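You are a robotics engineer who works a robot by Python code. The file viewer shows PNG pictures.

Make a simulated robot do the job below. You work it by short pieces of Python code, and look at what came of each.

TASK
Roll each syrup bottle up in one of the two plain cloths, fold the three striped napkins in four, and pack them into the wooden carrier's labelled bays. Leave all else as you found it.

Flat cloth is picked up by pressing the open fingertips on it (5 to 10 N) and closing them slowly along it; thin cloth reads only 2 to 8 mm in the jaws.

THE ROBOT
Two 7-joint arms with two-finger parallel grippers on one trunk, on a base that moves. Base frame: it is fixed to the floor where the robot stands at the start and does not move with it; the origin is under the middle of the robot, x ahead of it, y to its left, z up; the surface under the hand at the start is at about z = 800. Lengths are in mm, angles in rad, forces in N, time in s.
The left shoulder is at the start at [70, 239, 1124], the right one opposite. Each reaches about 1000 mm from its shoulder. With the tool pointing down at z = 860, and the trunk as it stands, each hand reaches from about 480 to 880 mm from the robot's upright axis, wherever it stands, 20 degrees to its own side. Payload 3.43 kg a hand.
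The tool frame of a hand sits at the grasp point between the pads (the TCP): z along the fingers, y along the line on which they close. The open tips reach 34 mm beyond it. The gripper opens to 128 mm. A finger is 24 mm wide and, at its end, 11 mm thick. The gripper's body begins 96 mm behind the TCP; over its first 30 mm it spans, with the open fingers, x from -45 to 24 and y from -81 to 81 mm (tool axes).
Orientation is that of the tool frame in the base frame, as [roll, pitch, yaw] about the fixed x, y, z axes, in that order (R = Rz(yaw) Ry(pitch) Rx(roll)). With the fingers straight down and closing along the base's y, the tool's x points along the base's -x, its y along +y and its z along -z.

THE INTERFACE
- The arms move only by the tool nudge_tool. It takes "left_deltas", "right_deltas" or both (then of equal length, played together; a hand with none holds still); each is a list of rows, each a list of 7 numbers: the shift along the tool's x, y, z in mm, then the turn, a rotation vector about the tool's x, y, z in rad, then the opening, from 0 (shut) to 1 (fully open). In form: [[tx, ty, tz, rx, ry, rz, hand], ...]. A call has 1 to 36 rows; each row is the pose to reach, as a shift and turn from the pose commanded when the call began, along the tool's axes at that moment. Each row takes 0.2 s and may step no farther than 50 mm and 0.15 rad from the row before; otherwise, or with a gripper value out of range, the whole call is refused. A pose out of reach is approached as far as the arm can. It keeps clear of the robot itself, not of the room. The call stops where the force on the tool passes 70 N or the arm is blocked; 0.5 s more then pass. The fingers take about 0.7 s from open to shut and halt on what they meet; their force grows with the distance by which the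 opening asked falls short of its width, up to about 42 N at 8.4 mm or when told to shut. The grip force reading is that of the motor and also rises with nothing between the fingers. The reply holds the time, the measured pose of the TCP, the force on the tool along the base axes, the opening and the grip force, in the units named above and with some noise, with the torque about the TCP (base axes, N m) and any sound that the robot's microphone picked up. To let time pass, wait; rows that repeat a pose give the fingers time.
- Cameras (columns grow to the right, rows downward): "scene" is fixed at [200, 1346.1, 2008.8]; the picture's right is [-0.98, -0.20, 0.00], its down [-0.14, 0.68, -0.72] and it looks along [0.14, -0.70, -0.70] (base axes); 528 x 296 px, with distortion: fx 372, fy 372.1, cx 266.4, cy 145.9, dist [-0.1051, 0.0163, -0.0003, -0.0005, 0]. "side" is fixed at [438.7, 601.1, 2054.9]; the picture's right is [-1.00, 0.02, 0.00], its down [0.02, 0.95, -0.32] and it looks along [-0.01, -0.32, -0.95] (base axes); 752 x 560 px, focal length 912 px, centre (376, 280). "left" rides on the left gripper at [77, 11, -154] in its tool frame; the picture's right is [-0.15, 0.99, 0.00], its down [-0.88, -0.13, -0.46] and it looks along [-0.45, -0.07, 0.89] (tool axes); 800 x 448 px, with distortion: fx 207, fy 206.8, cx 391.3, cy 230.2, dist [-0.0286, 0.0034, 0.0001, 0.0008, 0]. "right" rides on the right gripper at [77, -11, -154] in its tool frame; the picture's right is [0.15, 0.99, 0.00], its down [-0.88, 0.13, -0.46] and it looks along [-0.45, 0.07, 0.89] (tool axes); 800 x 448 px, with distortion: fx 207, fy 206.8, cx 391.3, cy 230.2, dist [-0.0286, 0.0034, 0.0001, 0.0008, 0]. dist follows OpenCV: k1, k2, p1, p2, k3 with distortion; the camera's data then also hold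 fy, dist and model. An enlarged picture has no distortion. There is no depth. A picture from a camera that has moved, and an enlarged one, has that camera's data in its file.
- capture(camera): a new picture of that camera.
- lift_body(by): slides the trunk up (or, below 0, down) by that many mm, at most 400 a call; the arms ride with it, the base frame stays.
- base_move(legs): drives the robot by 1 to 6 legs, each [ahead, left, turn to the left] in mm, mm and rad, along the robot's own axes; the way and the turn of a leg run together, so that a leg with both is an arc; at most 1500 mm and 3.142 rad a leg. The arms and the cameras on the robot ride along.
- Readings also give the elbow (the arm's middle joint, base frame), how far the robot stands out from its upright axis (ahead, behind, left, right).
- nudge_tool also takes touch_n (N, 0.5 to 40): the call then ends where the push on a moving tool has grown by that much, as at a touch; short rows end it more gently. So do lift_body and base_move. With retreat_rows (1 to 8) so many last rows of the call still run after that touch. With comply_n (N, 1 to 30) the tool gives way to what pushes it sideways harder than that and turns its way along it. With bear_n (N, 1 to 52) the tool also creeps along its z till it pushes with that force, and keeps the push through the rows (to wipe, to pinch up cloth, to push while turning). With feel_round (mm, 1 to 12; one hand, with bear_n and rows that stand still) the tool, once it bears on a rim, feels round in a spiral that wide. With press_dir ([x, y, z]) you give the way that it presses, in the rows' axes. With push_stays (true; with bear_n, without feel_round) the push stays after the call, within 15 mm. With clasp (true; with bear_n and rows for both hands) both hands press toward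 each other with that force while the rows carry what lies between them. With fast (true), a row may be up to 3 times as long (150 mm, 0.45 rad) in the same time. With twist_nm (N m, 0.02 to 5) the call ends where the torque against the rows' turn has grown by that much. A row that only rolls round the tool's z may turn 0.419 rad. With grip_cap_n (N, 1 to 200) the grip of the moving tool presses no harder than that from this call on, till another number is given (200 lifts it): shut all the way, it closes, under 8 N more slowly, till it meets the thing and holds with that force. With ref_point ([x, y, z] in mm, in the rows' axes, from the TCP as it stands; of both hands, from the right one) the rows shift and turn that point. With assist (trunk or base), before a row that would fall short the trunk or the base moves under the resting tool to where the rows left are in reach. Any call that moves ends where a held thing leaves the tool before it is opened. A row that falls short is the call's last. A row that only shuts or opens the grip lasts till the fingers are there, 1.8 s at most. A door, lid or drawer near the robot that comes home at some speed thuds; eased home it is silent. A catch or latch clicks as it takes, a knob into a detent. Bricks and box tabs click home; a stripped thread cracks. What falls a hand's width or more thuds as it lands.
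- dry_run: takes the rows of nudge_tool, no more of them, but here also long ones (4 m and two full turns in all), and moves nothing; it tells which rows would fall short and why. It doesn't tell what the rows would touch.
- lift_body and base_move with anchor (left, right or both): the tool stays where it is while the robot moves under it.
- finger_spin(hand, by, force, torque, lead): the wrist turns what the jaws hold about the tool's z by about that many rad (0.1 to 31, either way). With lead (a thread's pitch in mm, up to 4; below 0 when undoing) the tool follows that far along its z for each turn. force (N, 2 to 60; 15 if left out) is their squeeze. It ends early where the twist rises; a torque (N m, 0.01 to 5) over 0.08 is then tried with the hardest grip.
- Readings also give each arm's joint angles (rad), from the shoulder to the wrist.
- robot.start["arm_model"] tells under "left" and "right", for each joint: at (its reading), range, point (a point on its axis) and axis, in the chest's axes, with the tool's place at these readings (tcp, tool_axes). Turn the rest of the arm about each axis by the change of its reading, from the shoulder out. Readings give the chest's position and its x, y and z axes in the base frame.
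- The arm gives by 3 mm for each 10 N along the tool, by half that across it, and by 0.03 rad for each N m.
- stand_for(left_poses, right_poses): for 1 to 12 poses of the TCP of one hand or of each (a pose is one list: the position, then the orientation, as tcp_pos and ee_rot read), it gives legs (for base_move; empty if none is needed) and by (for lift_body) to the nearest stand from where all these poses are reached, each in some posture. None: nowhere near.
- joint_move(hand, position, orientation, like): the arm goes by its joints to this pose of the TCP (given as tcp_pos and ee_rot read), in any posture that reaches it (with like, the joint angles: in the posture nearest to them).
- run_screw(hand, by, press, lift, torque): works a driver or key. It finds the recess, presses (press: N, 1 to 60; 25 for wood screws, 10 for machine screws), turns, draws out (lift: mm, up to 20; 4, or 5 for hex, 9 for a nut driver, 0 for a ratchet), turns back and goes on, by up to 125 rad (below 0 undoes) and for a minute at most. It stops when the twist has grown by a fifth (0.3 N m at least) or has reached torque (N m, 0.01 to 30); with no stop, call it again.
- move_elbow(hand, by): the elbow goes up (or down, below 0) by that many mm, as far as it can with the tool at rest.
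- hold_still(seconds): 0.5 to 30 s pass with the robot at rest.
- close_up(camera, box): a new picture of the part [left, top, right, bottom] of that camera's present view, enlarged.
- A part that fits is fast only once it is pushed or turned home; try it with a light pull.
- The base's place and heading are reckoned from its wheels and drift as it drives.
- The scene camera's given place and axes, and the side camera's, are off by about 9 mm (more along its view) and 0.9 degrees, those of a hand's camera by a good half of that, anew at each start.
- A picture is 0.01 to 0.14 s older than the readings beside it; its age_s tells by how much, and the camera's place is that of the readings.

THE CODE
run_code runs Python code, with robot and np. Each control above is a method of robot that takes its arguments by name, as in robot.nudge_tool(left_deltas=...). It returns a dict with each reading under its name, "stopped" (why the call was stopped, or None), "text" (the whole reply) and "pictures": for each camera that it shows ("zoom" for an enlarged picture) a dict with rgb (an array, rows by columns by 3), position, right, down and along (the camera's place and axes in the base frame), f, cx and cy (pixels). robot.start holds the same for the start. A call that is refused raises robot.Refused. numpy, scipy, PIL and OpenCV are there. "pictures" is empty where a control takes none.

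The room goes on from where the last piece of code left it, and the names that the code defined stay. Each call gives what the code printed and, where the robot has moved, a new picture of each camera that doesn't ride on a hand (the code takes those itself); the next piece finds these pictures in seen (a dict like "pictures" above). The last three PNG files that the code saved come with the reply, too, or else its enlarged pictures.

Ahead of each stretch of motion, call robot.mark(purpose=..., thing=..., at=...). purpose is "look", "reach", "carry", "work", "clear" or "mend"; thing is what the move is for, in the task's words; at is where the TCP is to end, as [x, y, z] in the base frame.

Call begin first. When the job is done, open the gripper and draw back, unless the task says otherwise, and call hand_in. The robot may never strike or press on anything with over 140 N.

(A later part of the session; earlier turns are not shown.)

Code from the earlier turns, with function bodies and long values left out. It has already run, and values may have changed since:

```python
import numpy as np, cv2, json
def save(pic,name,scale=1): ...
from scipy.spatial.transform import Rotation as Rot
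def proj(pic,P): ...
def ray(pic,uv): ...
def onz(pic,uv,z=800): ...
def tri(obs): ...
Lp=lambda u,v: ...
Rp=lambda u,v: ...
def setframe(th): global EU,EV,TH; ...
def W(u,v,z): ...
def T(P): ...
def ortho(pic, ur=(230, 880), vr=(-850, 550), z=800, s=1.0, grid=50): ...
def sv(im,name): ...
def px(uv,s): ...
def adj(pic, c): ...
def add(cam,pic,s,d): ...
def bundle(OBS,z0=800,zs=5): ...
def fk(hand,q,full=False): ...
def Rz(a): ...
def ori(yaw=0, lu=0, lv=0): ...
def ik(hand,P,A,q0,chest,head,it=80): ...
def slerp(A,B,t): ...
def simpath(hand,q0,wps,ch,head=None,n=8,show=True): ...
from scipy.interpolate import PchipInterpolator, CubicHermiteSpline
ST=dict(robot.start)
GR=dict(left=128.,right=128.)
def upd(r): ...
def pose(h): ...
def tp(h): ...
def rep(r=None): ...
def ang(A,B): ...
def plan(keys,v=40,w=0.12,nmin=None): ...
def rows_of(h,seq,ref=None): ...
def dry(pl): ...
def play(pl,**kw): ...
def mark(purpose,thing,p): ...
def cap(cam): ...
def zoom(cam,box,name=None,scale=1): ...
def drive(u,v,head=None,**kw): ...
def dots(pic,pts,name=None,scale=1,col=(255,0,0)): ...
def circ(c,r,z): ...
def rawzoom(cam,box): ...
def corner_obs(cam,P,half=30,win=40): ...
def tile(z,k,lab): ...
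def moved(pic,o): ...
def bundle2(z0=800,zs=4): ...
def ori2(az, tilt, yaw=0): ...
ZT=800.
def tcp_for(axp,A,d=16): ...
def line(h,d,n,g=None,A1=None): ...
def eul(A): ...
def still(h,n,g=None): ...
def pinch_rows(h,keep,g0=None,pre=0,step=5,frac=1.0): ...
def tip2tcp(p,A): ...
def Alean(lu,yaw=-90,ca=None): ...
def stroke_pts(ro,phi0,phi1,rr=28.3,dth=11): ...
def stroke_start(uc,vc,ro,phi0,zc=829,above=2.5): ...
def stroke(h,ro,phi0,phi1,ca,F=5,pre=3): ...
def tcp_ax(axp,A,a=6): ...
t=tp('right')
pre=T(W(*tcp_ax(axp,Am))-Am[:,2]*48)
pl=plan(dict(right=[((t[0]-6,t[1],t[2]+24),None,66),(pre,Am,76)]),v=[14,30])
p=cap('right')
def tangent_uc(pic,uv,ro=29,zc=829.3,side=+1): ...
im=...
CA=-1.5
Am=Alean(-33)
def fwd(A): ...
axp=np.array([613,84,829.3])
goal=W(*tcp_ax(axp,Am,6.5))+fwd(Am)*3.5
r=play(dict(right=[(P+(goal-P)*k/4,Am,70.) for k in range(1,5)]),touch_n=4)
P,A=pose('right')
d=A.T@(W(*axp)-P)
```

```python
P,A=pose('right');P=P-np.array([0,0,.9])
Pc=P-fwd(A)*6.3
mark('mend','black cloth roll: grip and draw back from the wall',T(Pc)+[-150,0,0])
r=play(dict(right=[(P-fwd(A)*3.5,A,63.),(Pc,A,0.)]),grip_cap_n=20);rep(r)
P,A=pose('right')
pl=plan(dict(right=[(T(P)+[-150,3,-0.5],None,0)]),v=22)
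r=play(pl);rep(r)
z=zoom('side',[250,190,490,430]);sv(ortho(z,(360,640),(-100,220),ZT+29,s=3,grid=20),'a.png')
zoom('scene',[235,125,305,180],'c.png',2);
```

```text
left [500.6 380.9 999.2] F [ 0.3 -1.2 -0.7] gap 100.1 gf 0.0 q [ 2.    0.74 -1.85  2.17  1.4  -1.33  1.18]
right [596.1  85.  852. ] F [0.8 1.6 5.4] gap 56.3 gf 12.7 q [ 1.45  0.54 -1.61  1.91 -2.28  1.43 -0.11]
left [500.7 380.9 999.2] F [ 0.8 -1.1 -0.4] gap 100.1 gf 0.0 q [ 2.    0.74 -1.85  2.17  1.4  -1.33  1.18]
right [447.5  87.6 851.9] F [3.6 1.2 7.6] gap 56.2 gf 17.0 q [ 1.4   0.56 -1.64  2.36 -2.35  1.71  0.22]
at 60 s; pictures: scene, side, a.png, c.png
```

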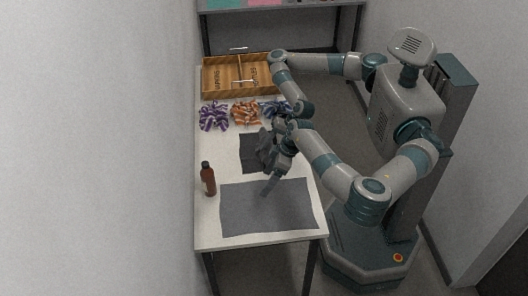

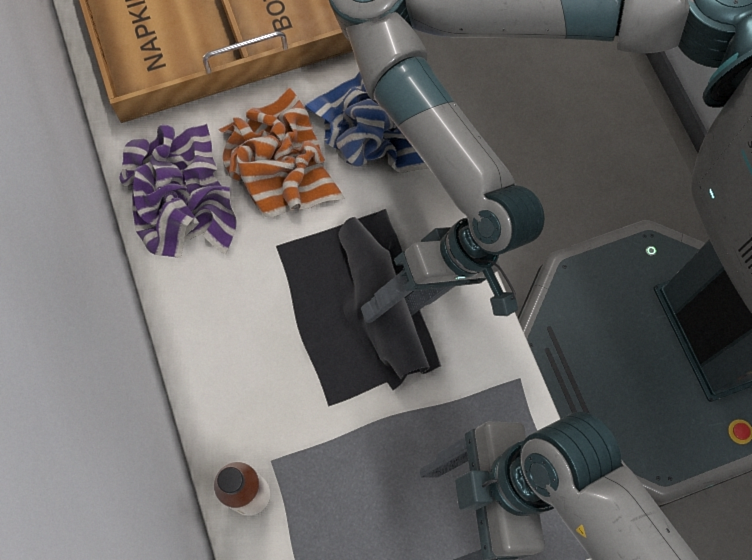

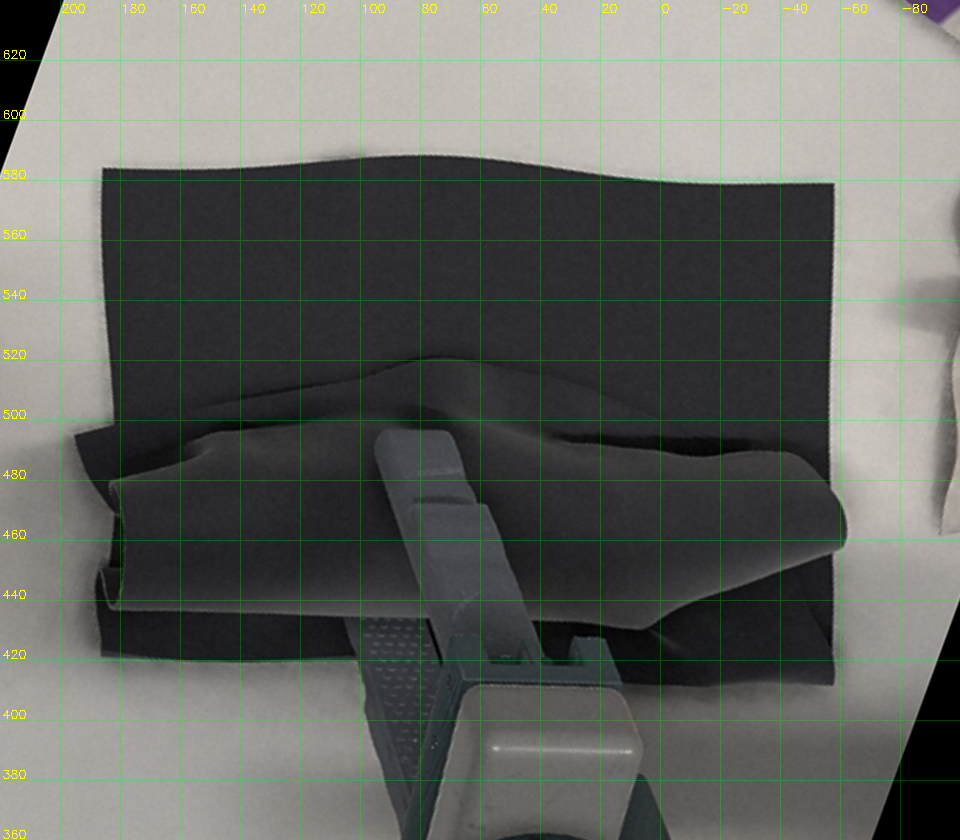

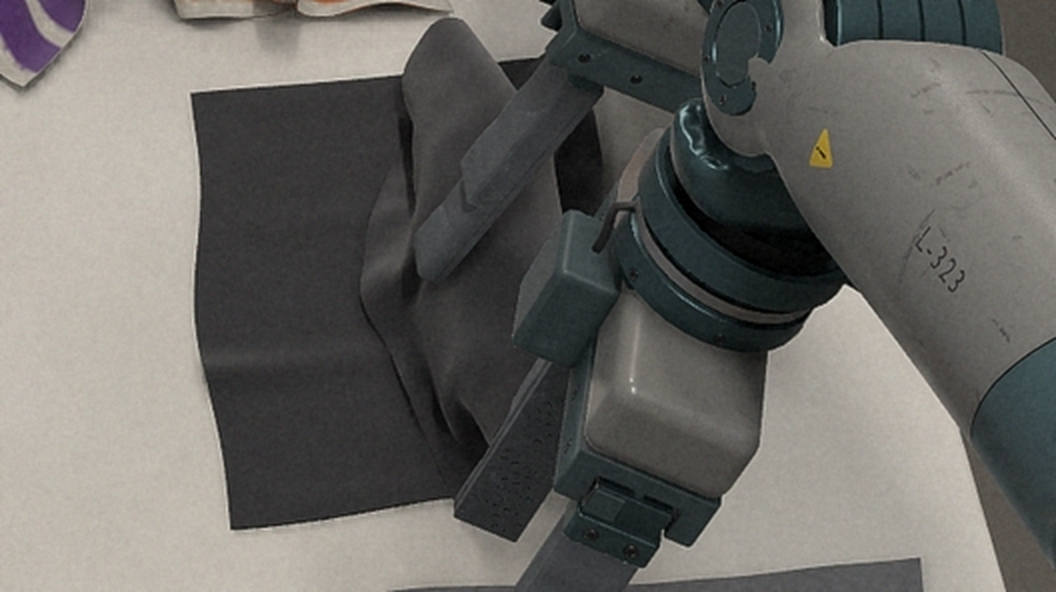

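```python
def cmdpose(h):
    P,A=pose(h);F=np.array(ST[h+'_wrist_force'],float);f=A.T@F
    if np.linalg.norm(F)<2: return P,A
    return P-A@(f*np.array([.15,.15,.3])),A
def rows_of(h,seq,ref=None):
    P0,A0=cmdpose(h) if ref is None else ref
    return [[*map(float,A0.T@(P-P0)),*map(float,Rot.from_matrix(A0.T@A).as_rotvec()),float(np.clip(g/128,0,1))] for P,A,g in seq]
def ease(n):
    x=np.arange(1,n+1)/n;return .65*x+.35*(3*x*x-2*x**3)
def jawpose(ax,th,a,o,yaw=-90):
    A=Alean(th,yaw);return W(*ax)-A[:,2]*(34-a)+fwd(A)*o,A
def roll_stroke(ax,a,th0,th1,adv,z0,z1,n=None,hump=0):
    n=n or int(np.ceil(abs(th1-th0)/6.9));e=T(Rz(np.radians(CA))@EU);seq=[]
    for s_ in ease(n):
        c=np.array(ax,float)+e*adv*s_;c[2]=z0+(z1-z0)*s_+hump*np.sin(np.pi*min(1,s_))**.6
        seq.append((*jawpose(c,th0+(th1-th0)*s_,a,0),0.))
    return seq,c
def roll_return(ax,a,th1,th0,gap,a_end=-6):
    seq=[(*jawpose(ax,th1,a,-3.5),gap+9),(*jawpose(ax,th1,a-5,-5),gap+15)]
    n=int(np.ceil(abs(th1-th0)/7.0))
    for s_ in ease(n):
        th=th1+(th0-th1)*s_;b=np.sin(np.pi*s_)
        seq.append((*jawpose(ax,th,(a-5)*(1-s_)+a_end*s_-9*b,-5+9*s_),gap+15+7*b))
    return seq
P,A=pose('right');d=(P[2]-829.0)/-A[2,2];ax=T(P+A[:,2]*d);a=34-d;print(ax,a)
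seq,c=roll_stroke(ax,a,-33,36,35,829.5,832)
ret=roll_return(c-[0,0,1.5],a,36,-33,56)
r=dry(dict(right=seq+ret))
if 'every row' in r['text']:
    mark('work','roll the bottle up in the black cloth',T(seq[-1][0]))
    r=play(dict(right=seq));rep(r)
    z=zoom('side',[250,190,490,430]);sv(ortho(z,(380,620),(-100,220),ZT+29,s=3,grid=20),'a.png')
    zoom('scene',[225,125,295,180],'b.png',2);
    save(cap('right'),'c.png',1.6)
```

```text
[462.58  87.19 829.  ] 6.59411994654522
22 rows; every row is in reach
left [500.7 380.8 999.4] F [ 0.9 -0.7 -0.8] gap 100.1 gf 0.1 q [ 2.    0.74 -1.85  2.17  1.4  -1.33  1.18]
right [511.9  86.7 852.9] F [-1.5 -0.  -0.9] gap 56.3 gf 17.0 q [ 1.49  0.32 -1.65  1.17 -1.11  1.84 -0.66]
at 62 s; pictures: scene, side, a.png, b.png, c.png
```

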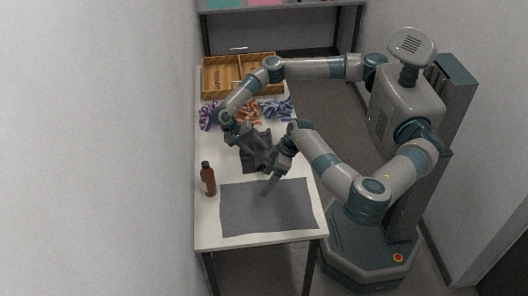

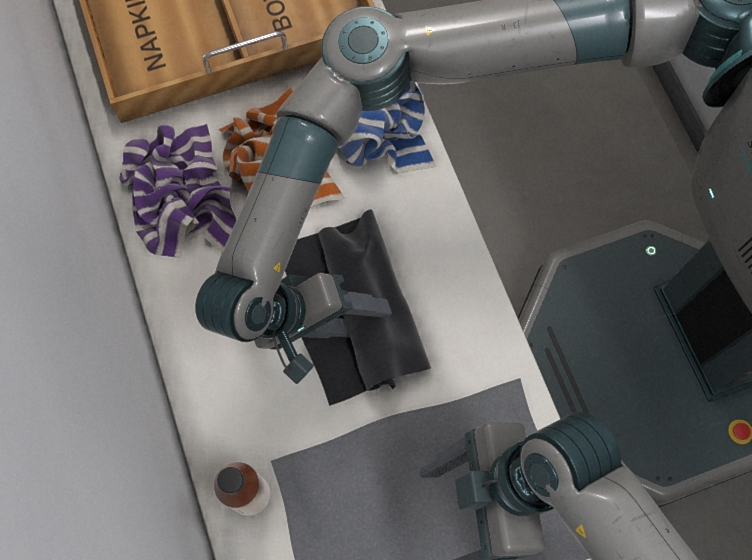

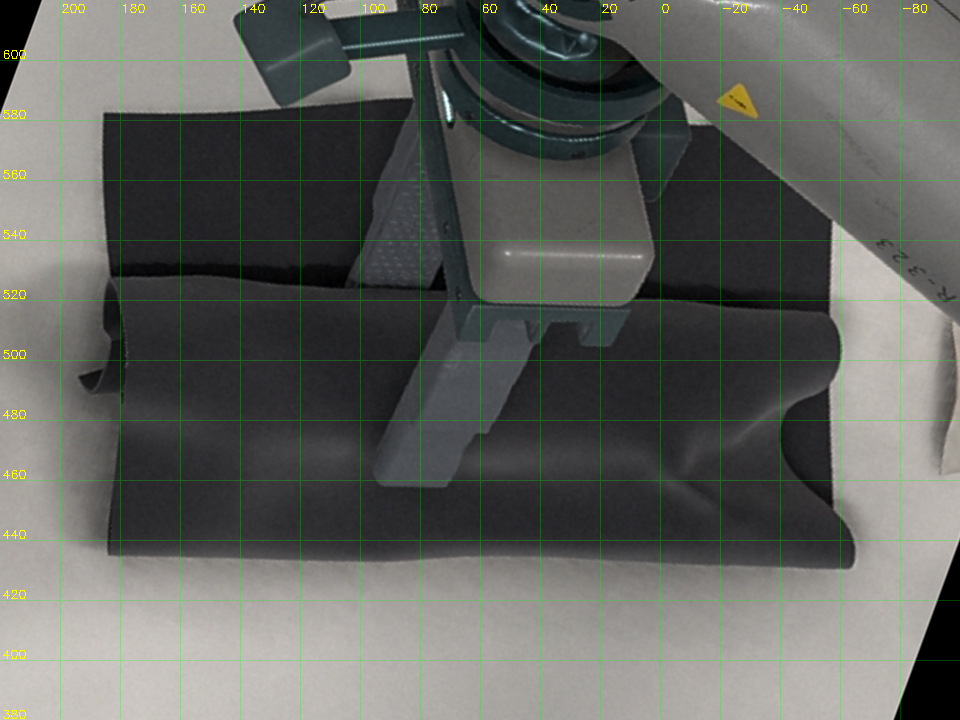

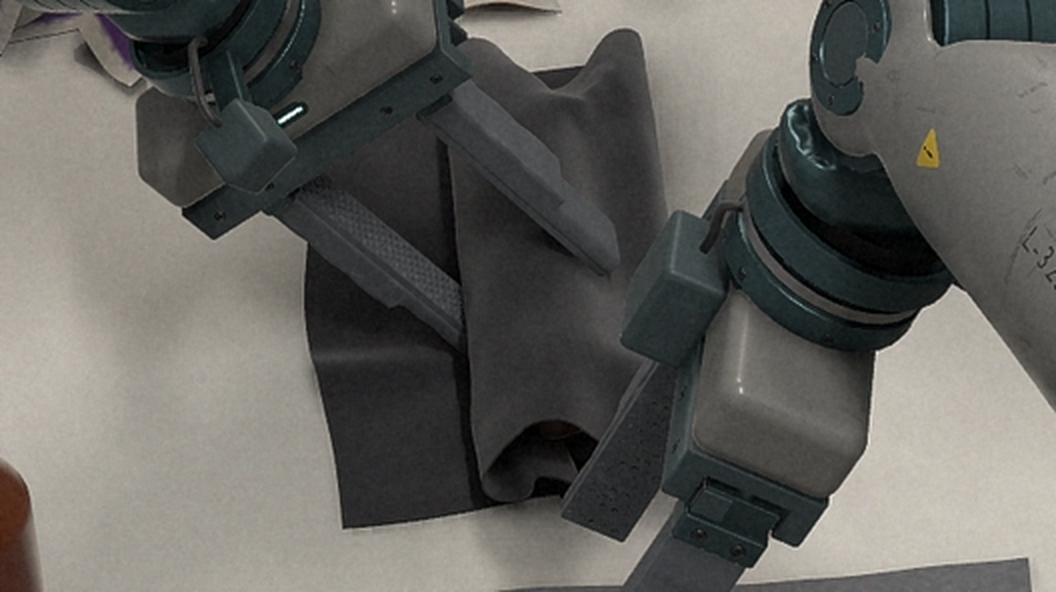

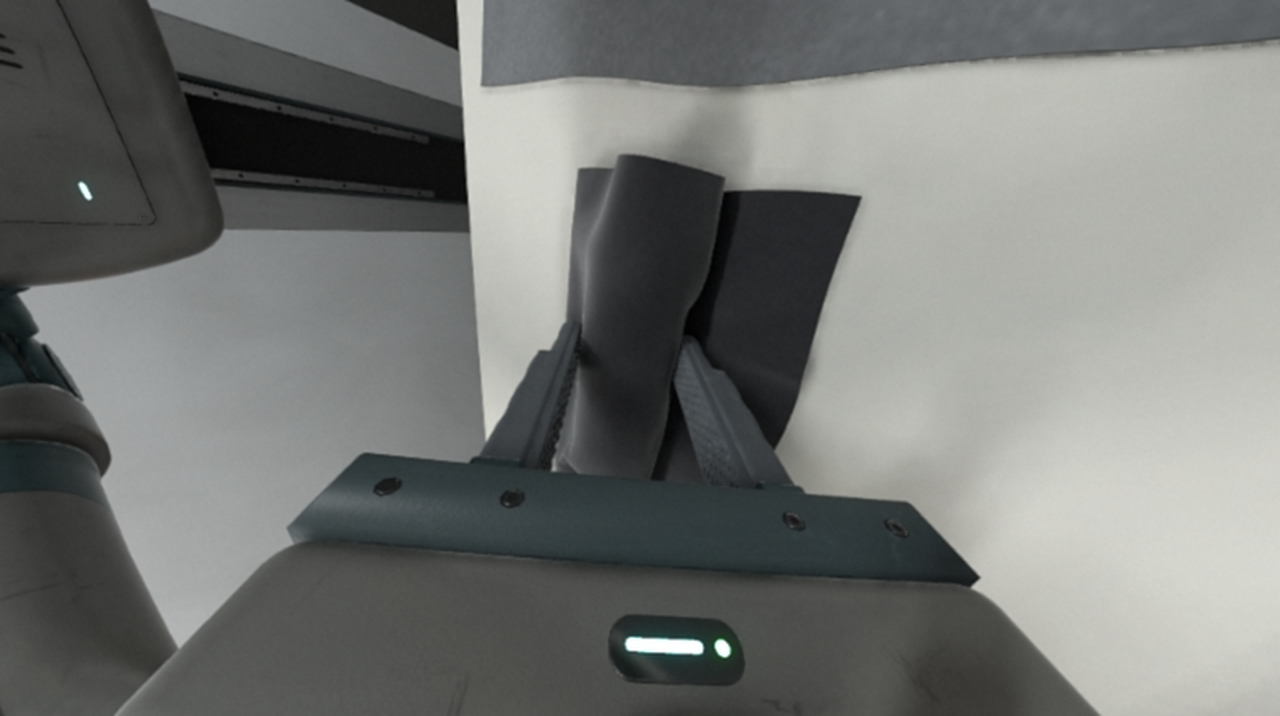

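```python
P,A=pose('right');c=T(P+A[:,2]*(34-a));print('axis',c)
ret=roll_return(c+[0,0,.3],a,36,-33,56)
mark('reach','black cloth roll: next stroke',T(ret[-1][0]))
r=play(dict(right=ret));rep(r)
z=zoom('side',[250,190,490,430]);sv(ortho(z,(380,620),(-100,220),ZT+29,s=3,grid=20),'a.png')
p=cap('right')
def ring(uc,zc,ro,vs,vref): return [W(uc+ro*np.cos(t)-np.tan(np.radians(CA))*(v-vref),v,zc+ro*np.sin(t)) for t in np.linspace(0,6.28,30) for v in vs]
im=dots(p,ring(c[0],830.5,29,(140,84,30),84),None,3);sv(im[250:1000,800:1600],'b.png')
```

```text
axis [495.68  87.22 830.78]
left [500.8 380.5 999.7] F [ 1.5 -0.8 -1.4] gap 100.1 gf 0.1 q [ 2.01  0.74 -1.84  2.16  1.42 -1.34  1.18]
right [477.4  87.6 867.5] F [-0.6  1.3  1. ] gap 70.8 gf 0.2 q [ 1.66  0.54 -1.85  2.28 -2.22  1.49  0.29]
at 65 s; pictures: scene, side, a.png, b.png
```

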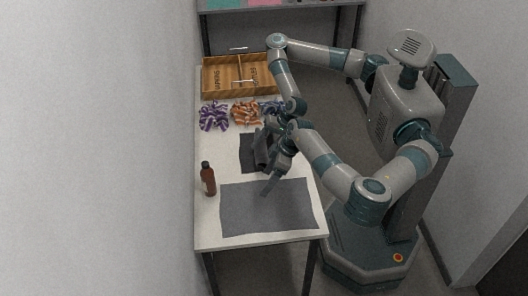

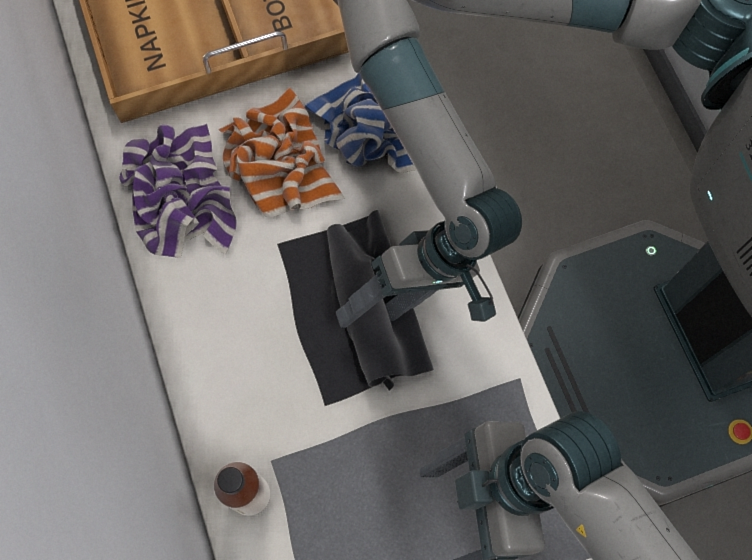

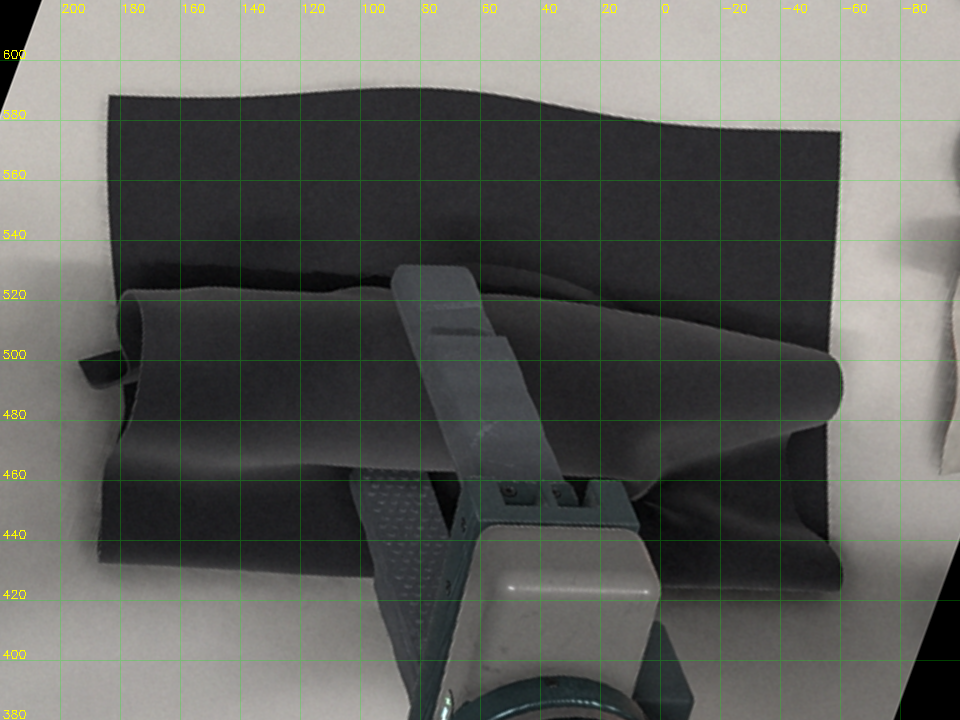

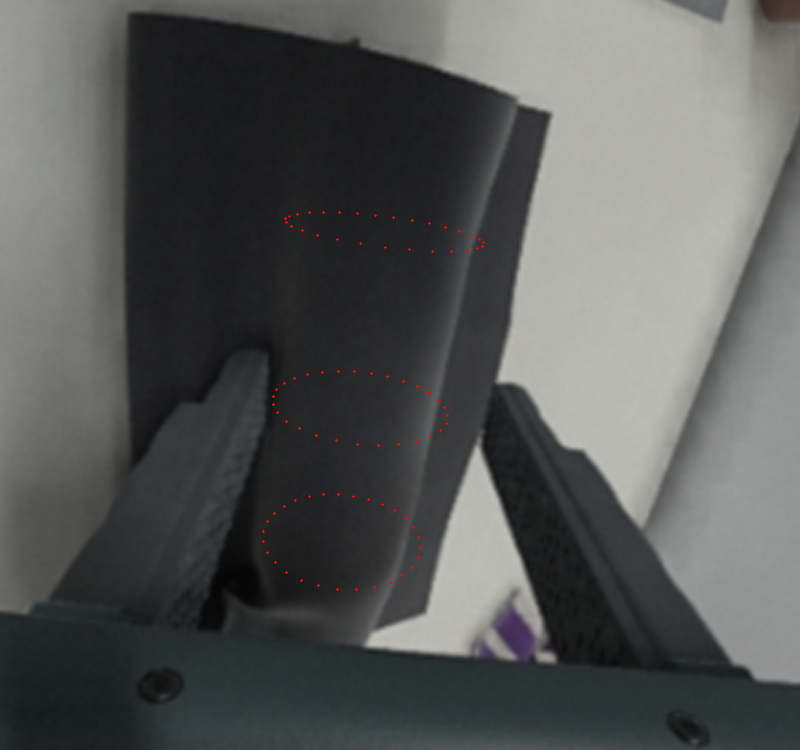

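```python
def grip_roll(h,ax,th,a=5.5,gap=71,capn=20):
    g=(*jawpose(ax,th,a,(gap-63)/2),gap);P,A=pose(h)
    seq=[(P+(g[0]-P)*s_,slerp(A,g[1],s_),GR[h]+(gap-GR[h])*s_) for s_ in(.45,.85,1)]
    seq+=[(*jawpose(ax,th,a,.5),62.),(*jawpose(ax,th,a,0),0.)]
    return play({h:seq},grip_cap_n=capn)
CA=-2.5
ax=np.array([492.5,86,830.3])
mark('work','roll the bottle up in the black cloth',(545,84,853))
r=grip_roll('right',ax,-33,5);rep(r)
seq,c=roll_stroke(ax,5,-33,36,36,830.3,832)
r=dry(dict(right=seq))
if 'every row' in r['text']:
    r=play(dict(right=seq));rep(r)
    z=zoom('side',[250,190,490,430]);sv(ortho(z,(380,620),(-100,220),ZT+29,s=3,grid=20),'a.png')
    zoom('scene',[225,125,295,180],'b.png',2);
    save(cap('right'),'c.png',1.6)
```

```text
left [500.9 380.5 999. ] F [ 0.9 -1.6 -1. ] gap 100.1 gf 0.0 q [ 2.01  0.74 -1.84  2.16  1.42 -1.34  1.18]
right [477.2  86.8 854. ] F [0.8 1.5 0.8] gap 56.3 gf 16.4 q [ 1.63  0.54 -1.86  2.28 -2.26  1.5   0.31]
10 rows; every row is in reach
left [500.8 380.5 999. ] F [ 0.7 -1.2 -0.7] gap 100.1 gf 0.1 q [ 2.01  0.74 -1.84  2.17  1.42 -1.34  1.18]
right [545.2  83.8 855.7] F [-1.   0.8 -2. ] gap 56.4 gf 17.4 q [ 1.53  0.26 -1.72  1.   -1.08  1.86 -0.76]
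at 70 s; pictures: scene, side, a.png, b.png, c.png
```

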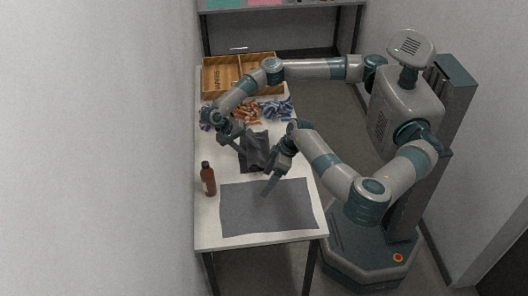

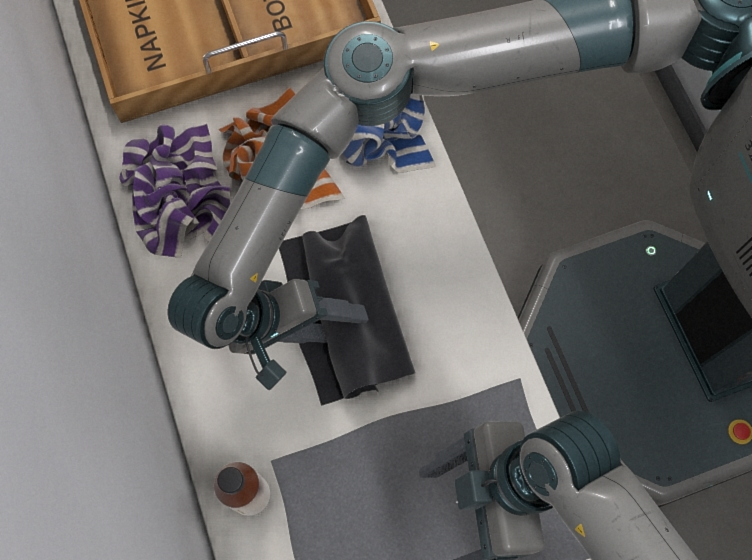

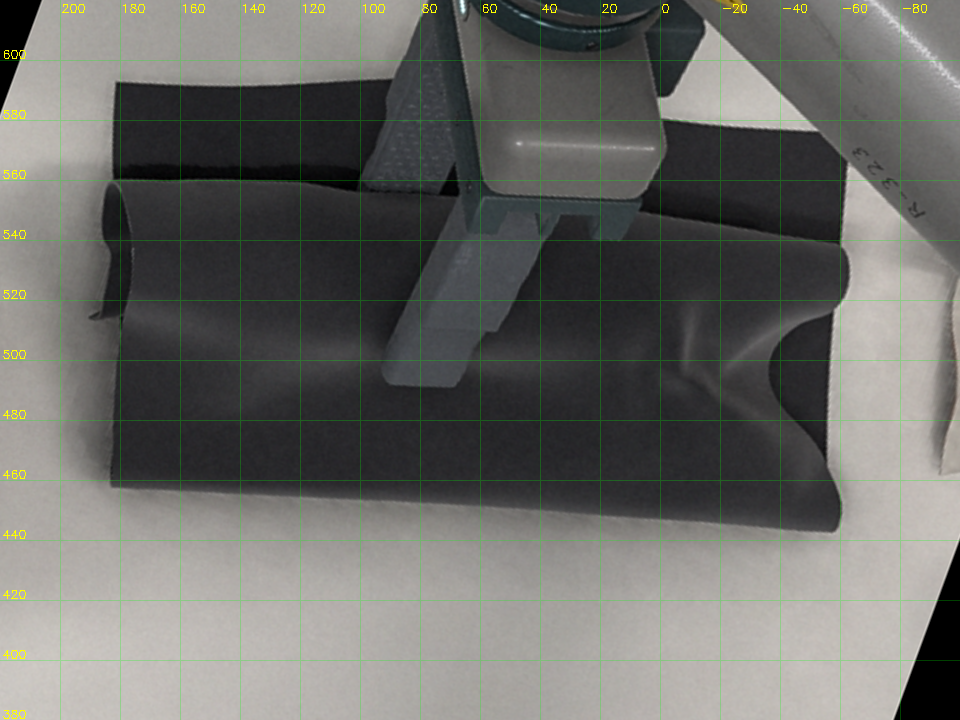

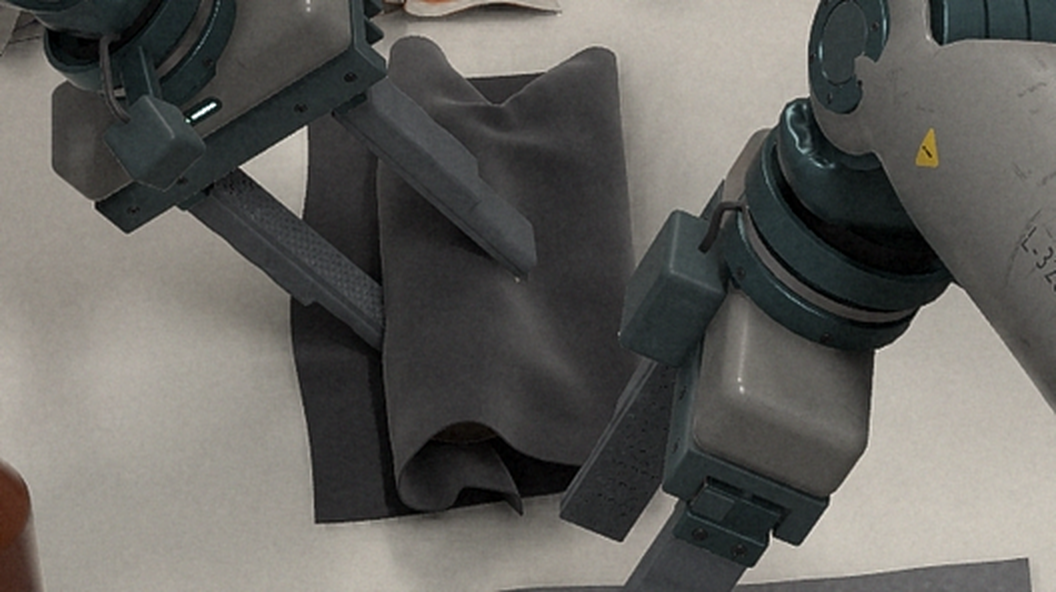

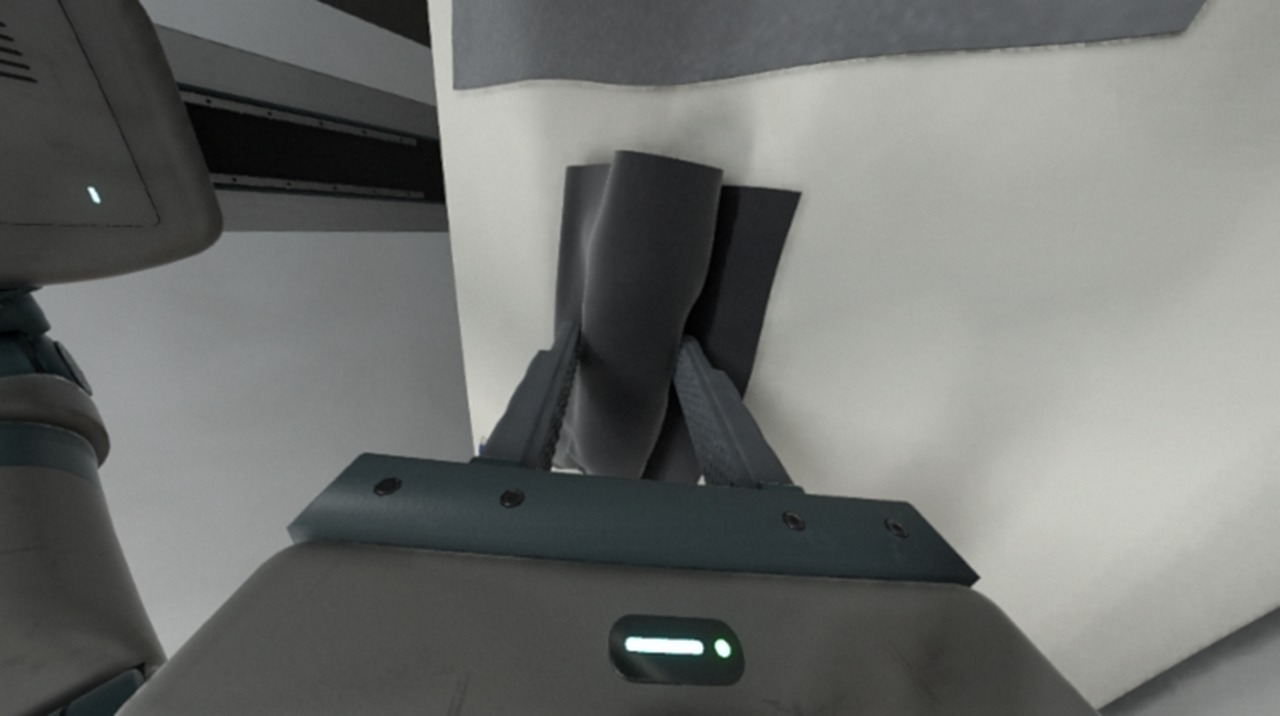

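```python
P,A=pose('right');c=T(P+A[:,2]*29);print(c)
def axpath(pts,a,n):
    # pts: (u,v,z,theta) keyframes
    pts=np.array(pts,float);d=np.r_[0,np.cumsum(np.maximum(np.linalg.norm(np.diff(pts[:,:3],axis=0),axis=1)/15,np.abs(np.diff(pts[:,3]))/7))]
    f=PchipInterpolator(d/d[-1],pts);return [(*jawpose(x[:3],x[3],a,0),0.) for x in f(ease(n))]
CA=-2.0
seq=axpath([(*c,36),(c[0]-12,85,850,26),(470,86,856,-5),(408,88,849,-33)],5,13)
r=dry(dict(right=seq))
if 'every row' in r['text']:
    mark('mend','black cloth roll: pull the slack out',T(seq[-1][0]))
    r=play(dict(right=seq));rep(r)
    z=zoom('side',[270,180,520,420]);sv(ortho(z,(340,620),(-100,220),ZT+29,s=3,grid=20),'a.png')
    zoom('scene',[235,125,305,180],'b.png',2);
    pl_=cap('left');print(proj(pl_,W(420,180,830)));save(pl_,'c.png',1.6)
```

```text
[528.35  84.47 832.09]
13 rows; every row is in reach
left [500.9 380.5 998.9] F [ 0.9 -0.4 -1. ] gap 100.1 gf 0.0 q [ 2.01  0.74 -1.84  2.16  1.42 -1.34  1.18]
right [393.2  89.5 873.1] F [ 0.9  1.4 -1.9] gap 56.1 gf 19.8 q [ 1.7   0.47 -1.89  2.51 -2.2   1.62  0.55]
[204.19 156.28]
at 73 s; pictures: scene, side, a.png, b.png, c.png
```

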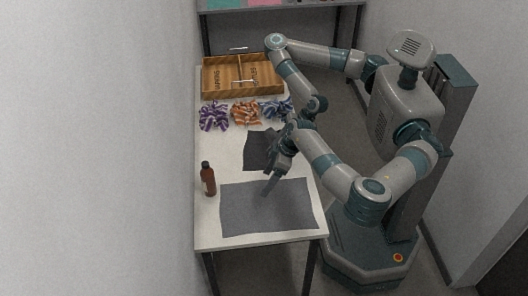

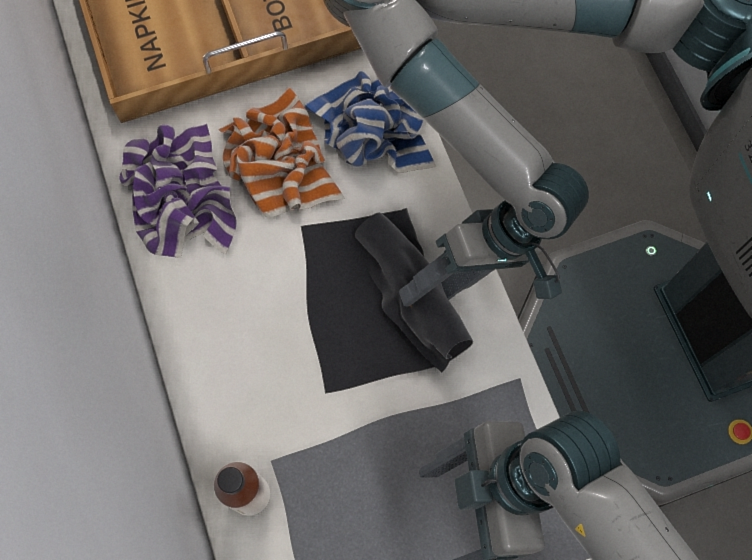

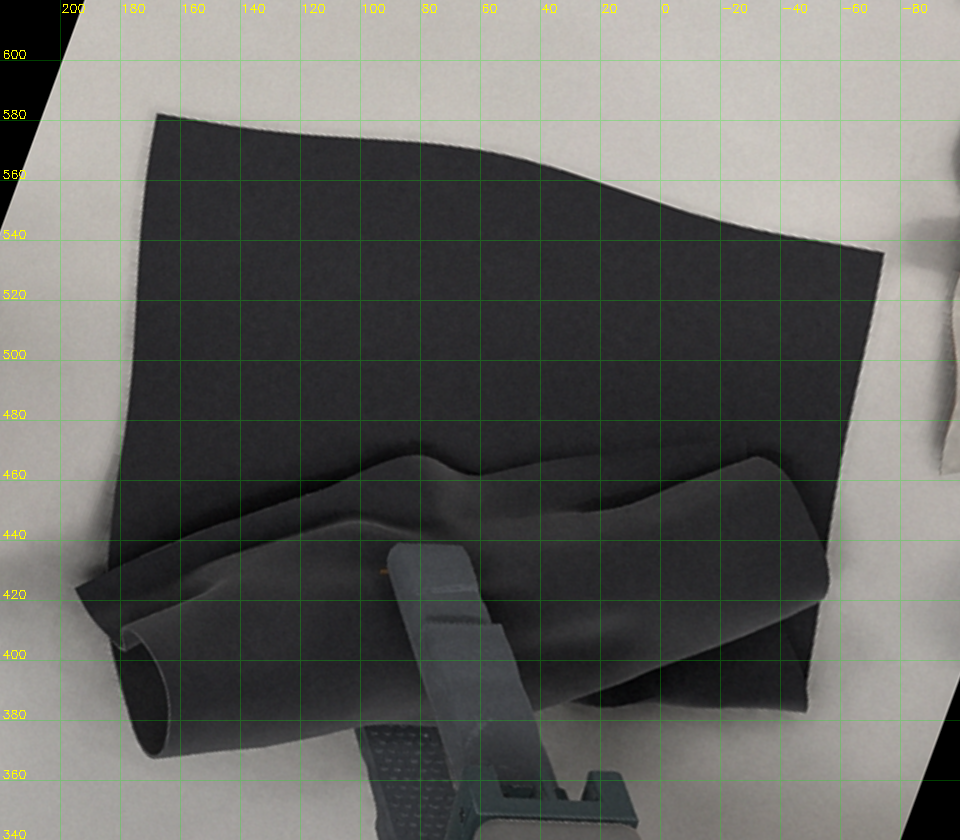

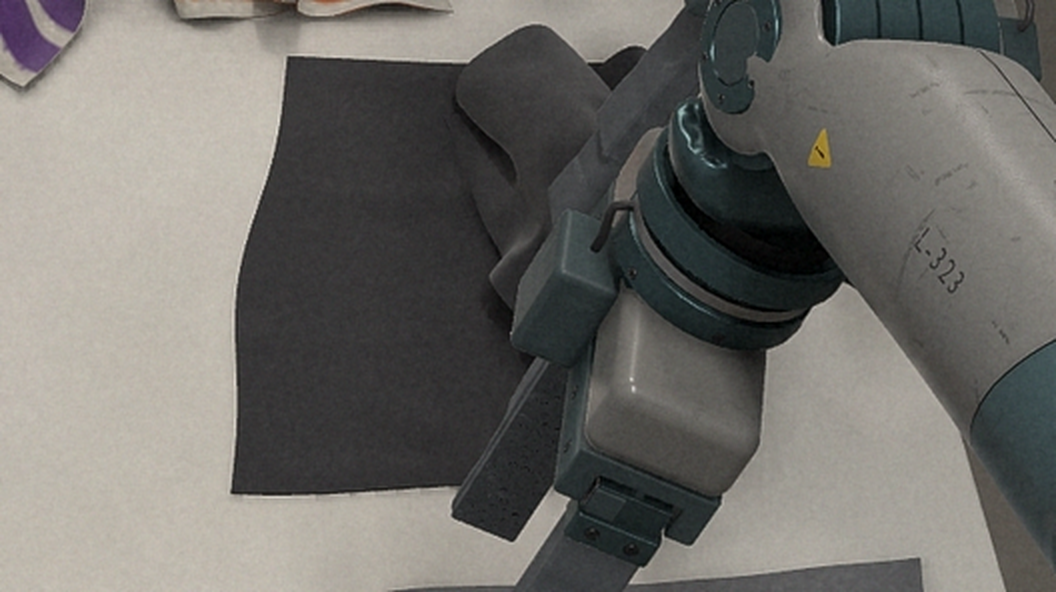

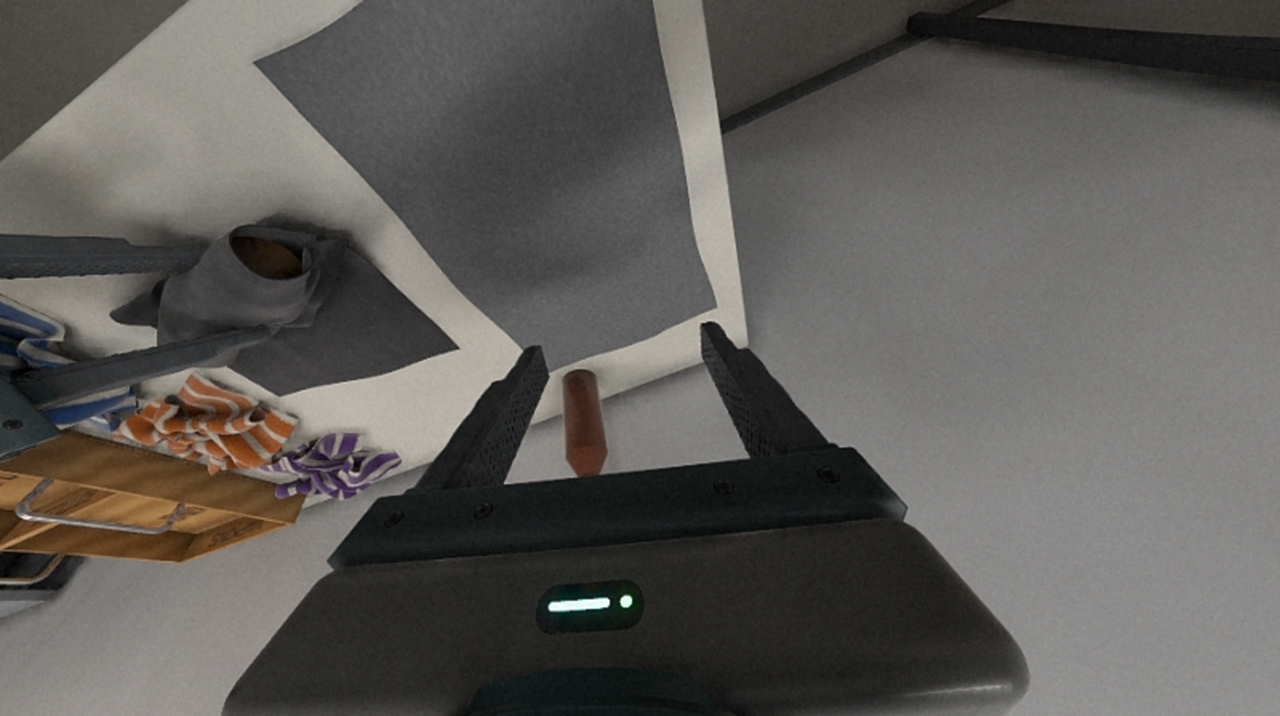

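```python
P,A=pose('right');c=T(P+A[:,2]*29);print(c)
seq=axpath([(*c,-33),(c[0]+12,88,836,-16),(c[0]+22,88,829.8,2),(c[0]+31,87.5,830,20),(c[0]+40,87,831.3,36)],5,12)
mark('work','roll the bottle up in the black cloth',T(seq[-1][0]))
r=play(dict(right=seq));rep(r)
def views(u0=360,u1=620,v0=-100,v1=220):
    c=proj(cap('side'),W((u0+u1)/2,(v0+v1)/2,ZT+29));b=[c[0]-150,c[1]-135,c[0]+150,c[1]+135];dy=max(0,b[3]-560);b[1]-=dy;b[3]-=dy
    z=zoom('side',b);sv(ortho(z,(u0,u1),(v0,v1),ZT+29,s=3,grid=20),'a.png')
def look_at(cam,p,hw,name,scale=1.5):
    pic=cap(cam);c=proj(pic,W(*p));H,Wd=pic['rgb'].shape[:2];hh=hw*H/Wd
    x0=np.clip(c[0]-hw,0,Wd-2*hw);y0=np.clip(c[1]-hh,0,H-2*hh)
    return zoom(cam,[x0,y0,x0+2*hw,y0+2*hh],name,scale)
views()
look_at('left',(450,150,830),80,'b.png');look_at('scene',(450,80,830),45,'c.png',2);
```

```text
[408.78  88.76 848.65]
left [500.3 380.6 998.8] F [ 1.  -0.7 -1.2] gap 100.1 gf 0.0 q [ 2.01  0.74 -1.85  2.17  1.41 -1.34  1.18]
right [465.7  86.6 860.4] F [-1.3 -0.1  8.8] gap 54.8 gf 19.8 q [ 1.57  0.4  -1.75  1.4  -1.    1.71 -0.56]
at 76 s; pictures: scene, side, a.png, b.png, c.png
```

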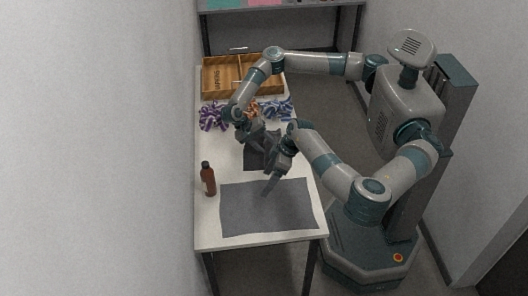

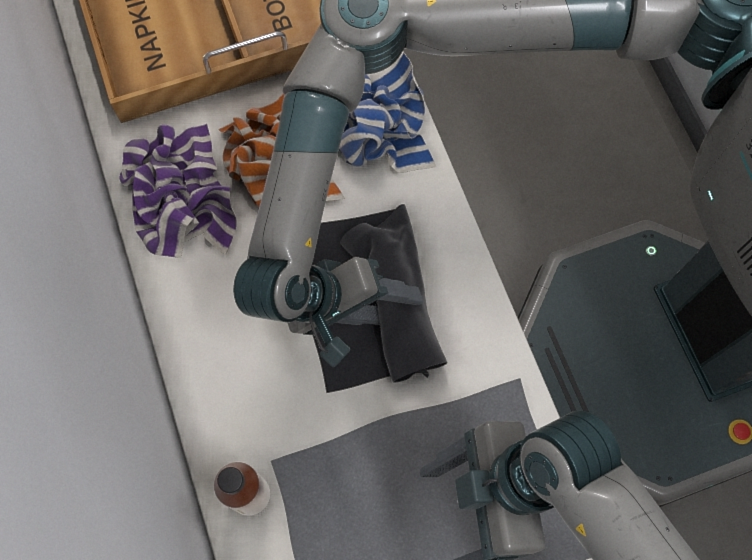

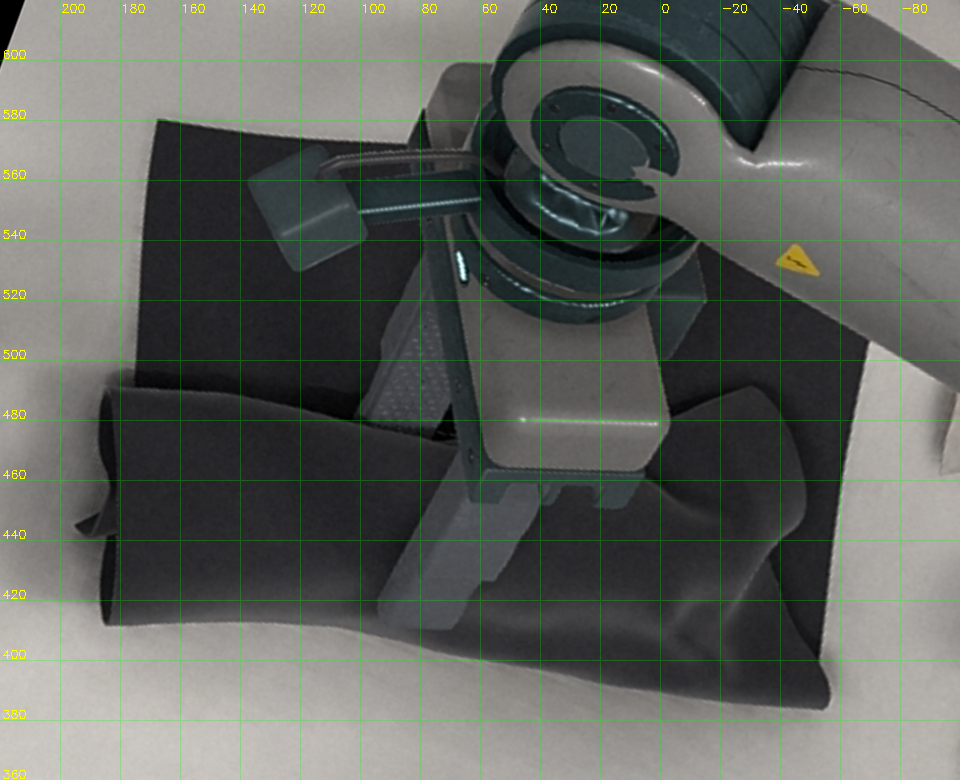

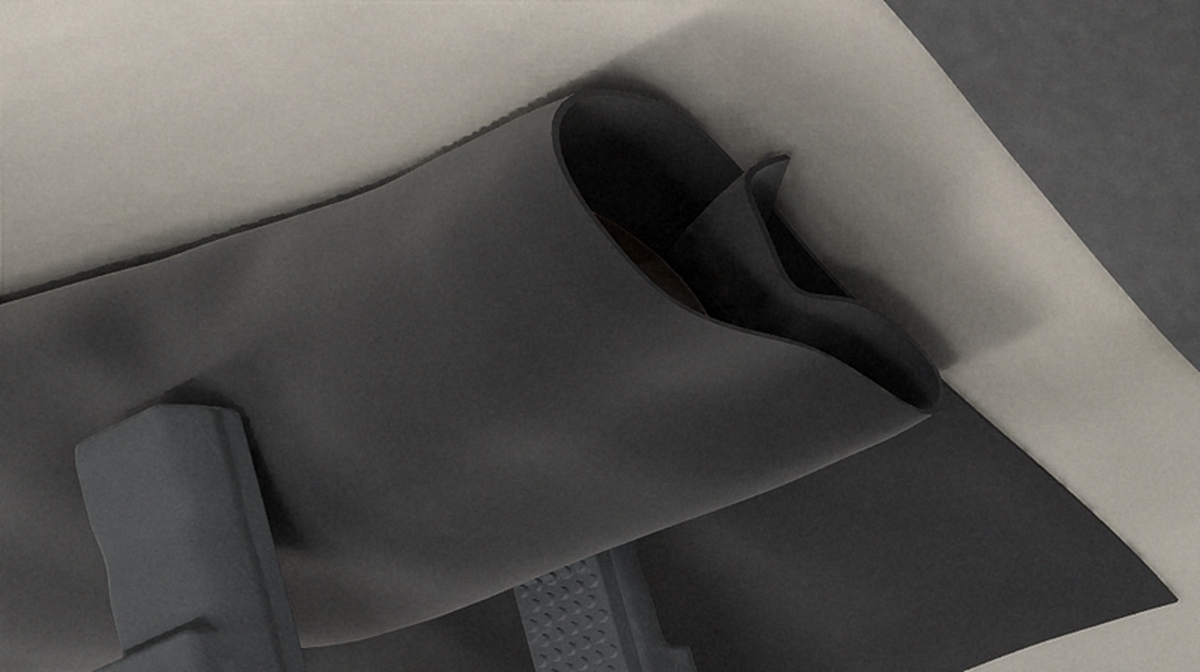

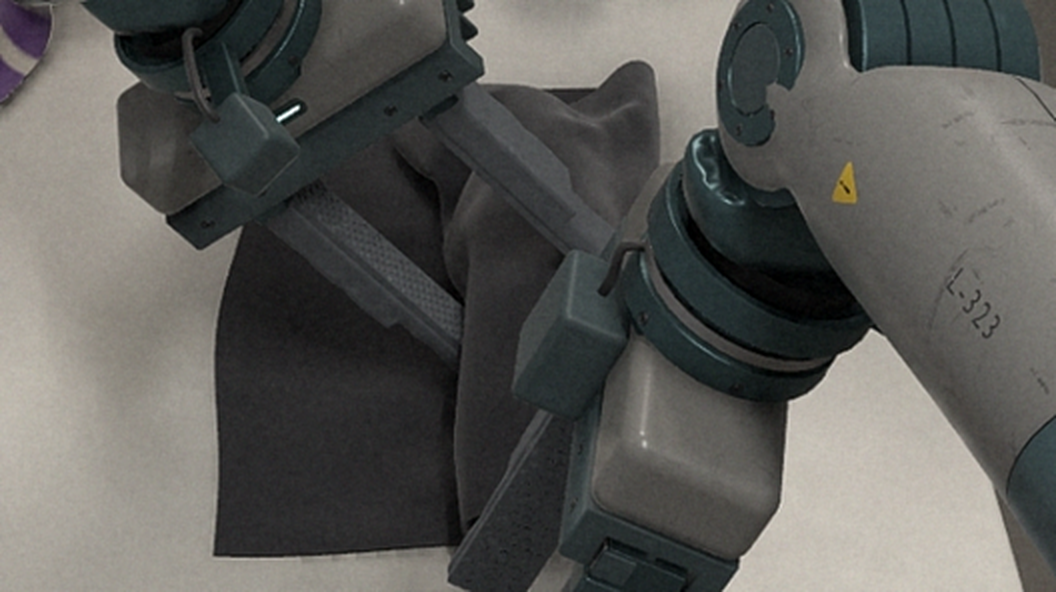

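```python
P,A=pose('right');P=P+[0,0,.3]
CA=-8
Ar=Rz(np.radians(CA))@ori(0)
mark('clear','black cloth roll',(445,82,925))
seq=[(P-fwd(A)*3.5,A,64.),(P-fwd(A)*6-A[:,2]*5,A,72.),(P-fwd(A)*7-A[:,2]*18,A,76.)]
r=play(dict(right=seq))
t=tp('right')
pl=plan(dict(right=[((t[0]+8,t[1],t[2]+35),Alean(28),76),((432,82,928),Ar,66)]),v=[20,30])
r=play(pl);rep(r)
views();look_at('right',(450,60,830),150,'b.png');look_at('left',(450,130,830),90,'c.png');
```

```text
left [500.8 380.5 999. ] F [ 1.6 -1.  -1.5] gap 100.1 gf 0.1 q [ 2.01  0.74 -1.85  2.16  1.41 -1.34  1.18]
right [431.6  82.2 928.4] F [-0.3  1.   0.5] gap 66.8 gf 0.0 q [ 1.68  0.58 -1.58  2.05 -1.47  1.58 -1.53]
at 81 s; pictures: scene, side, a.png, b.png, c.png
```

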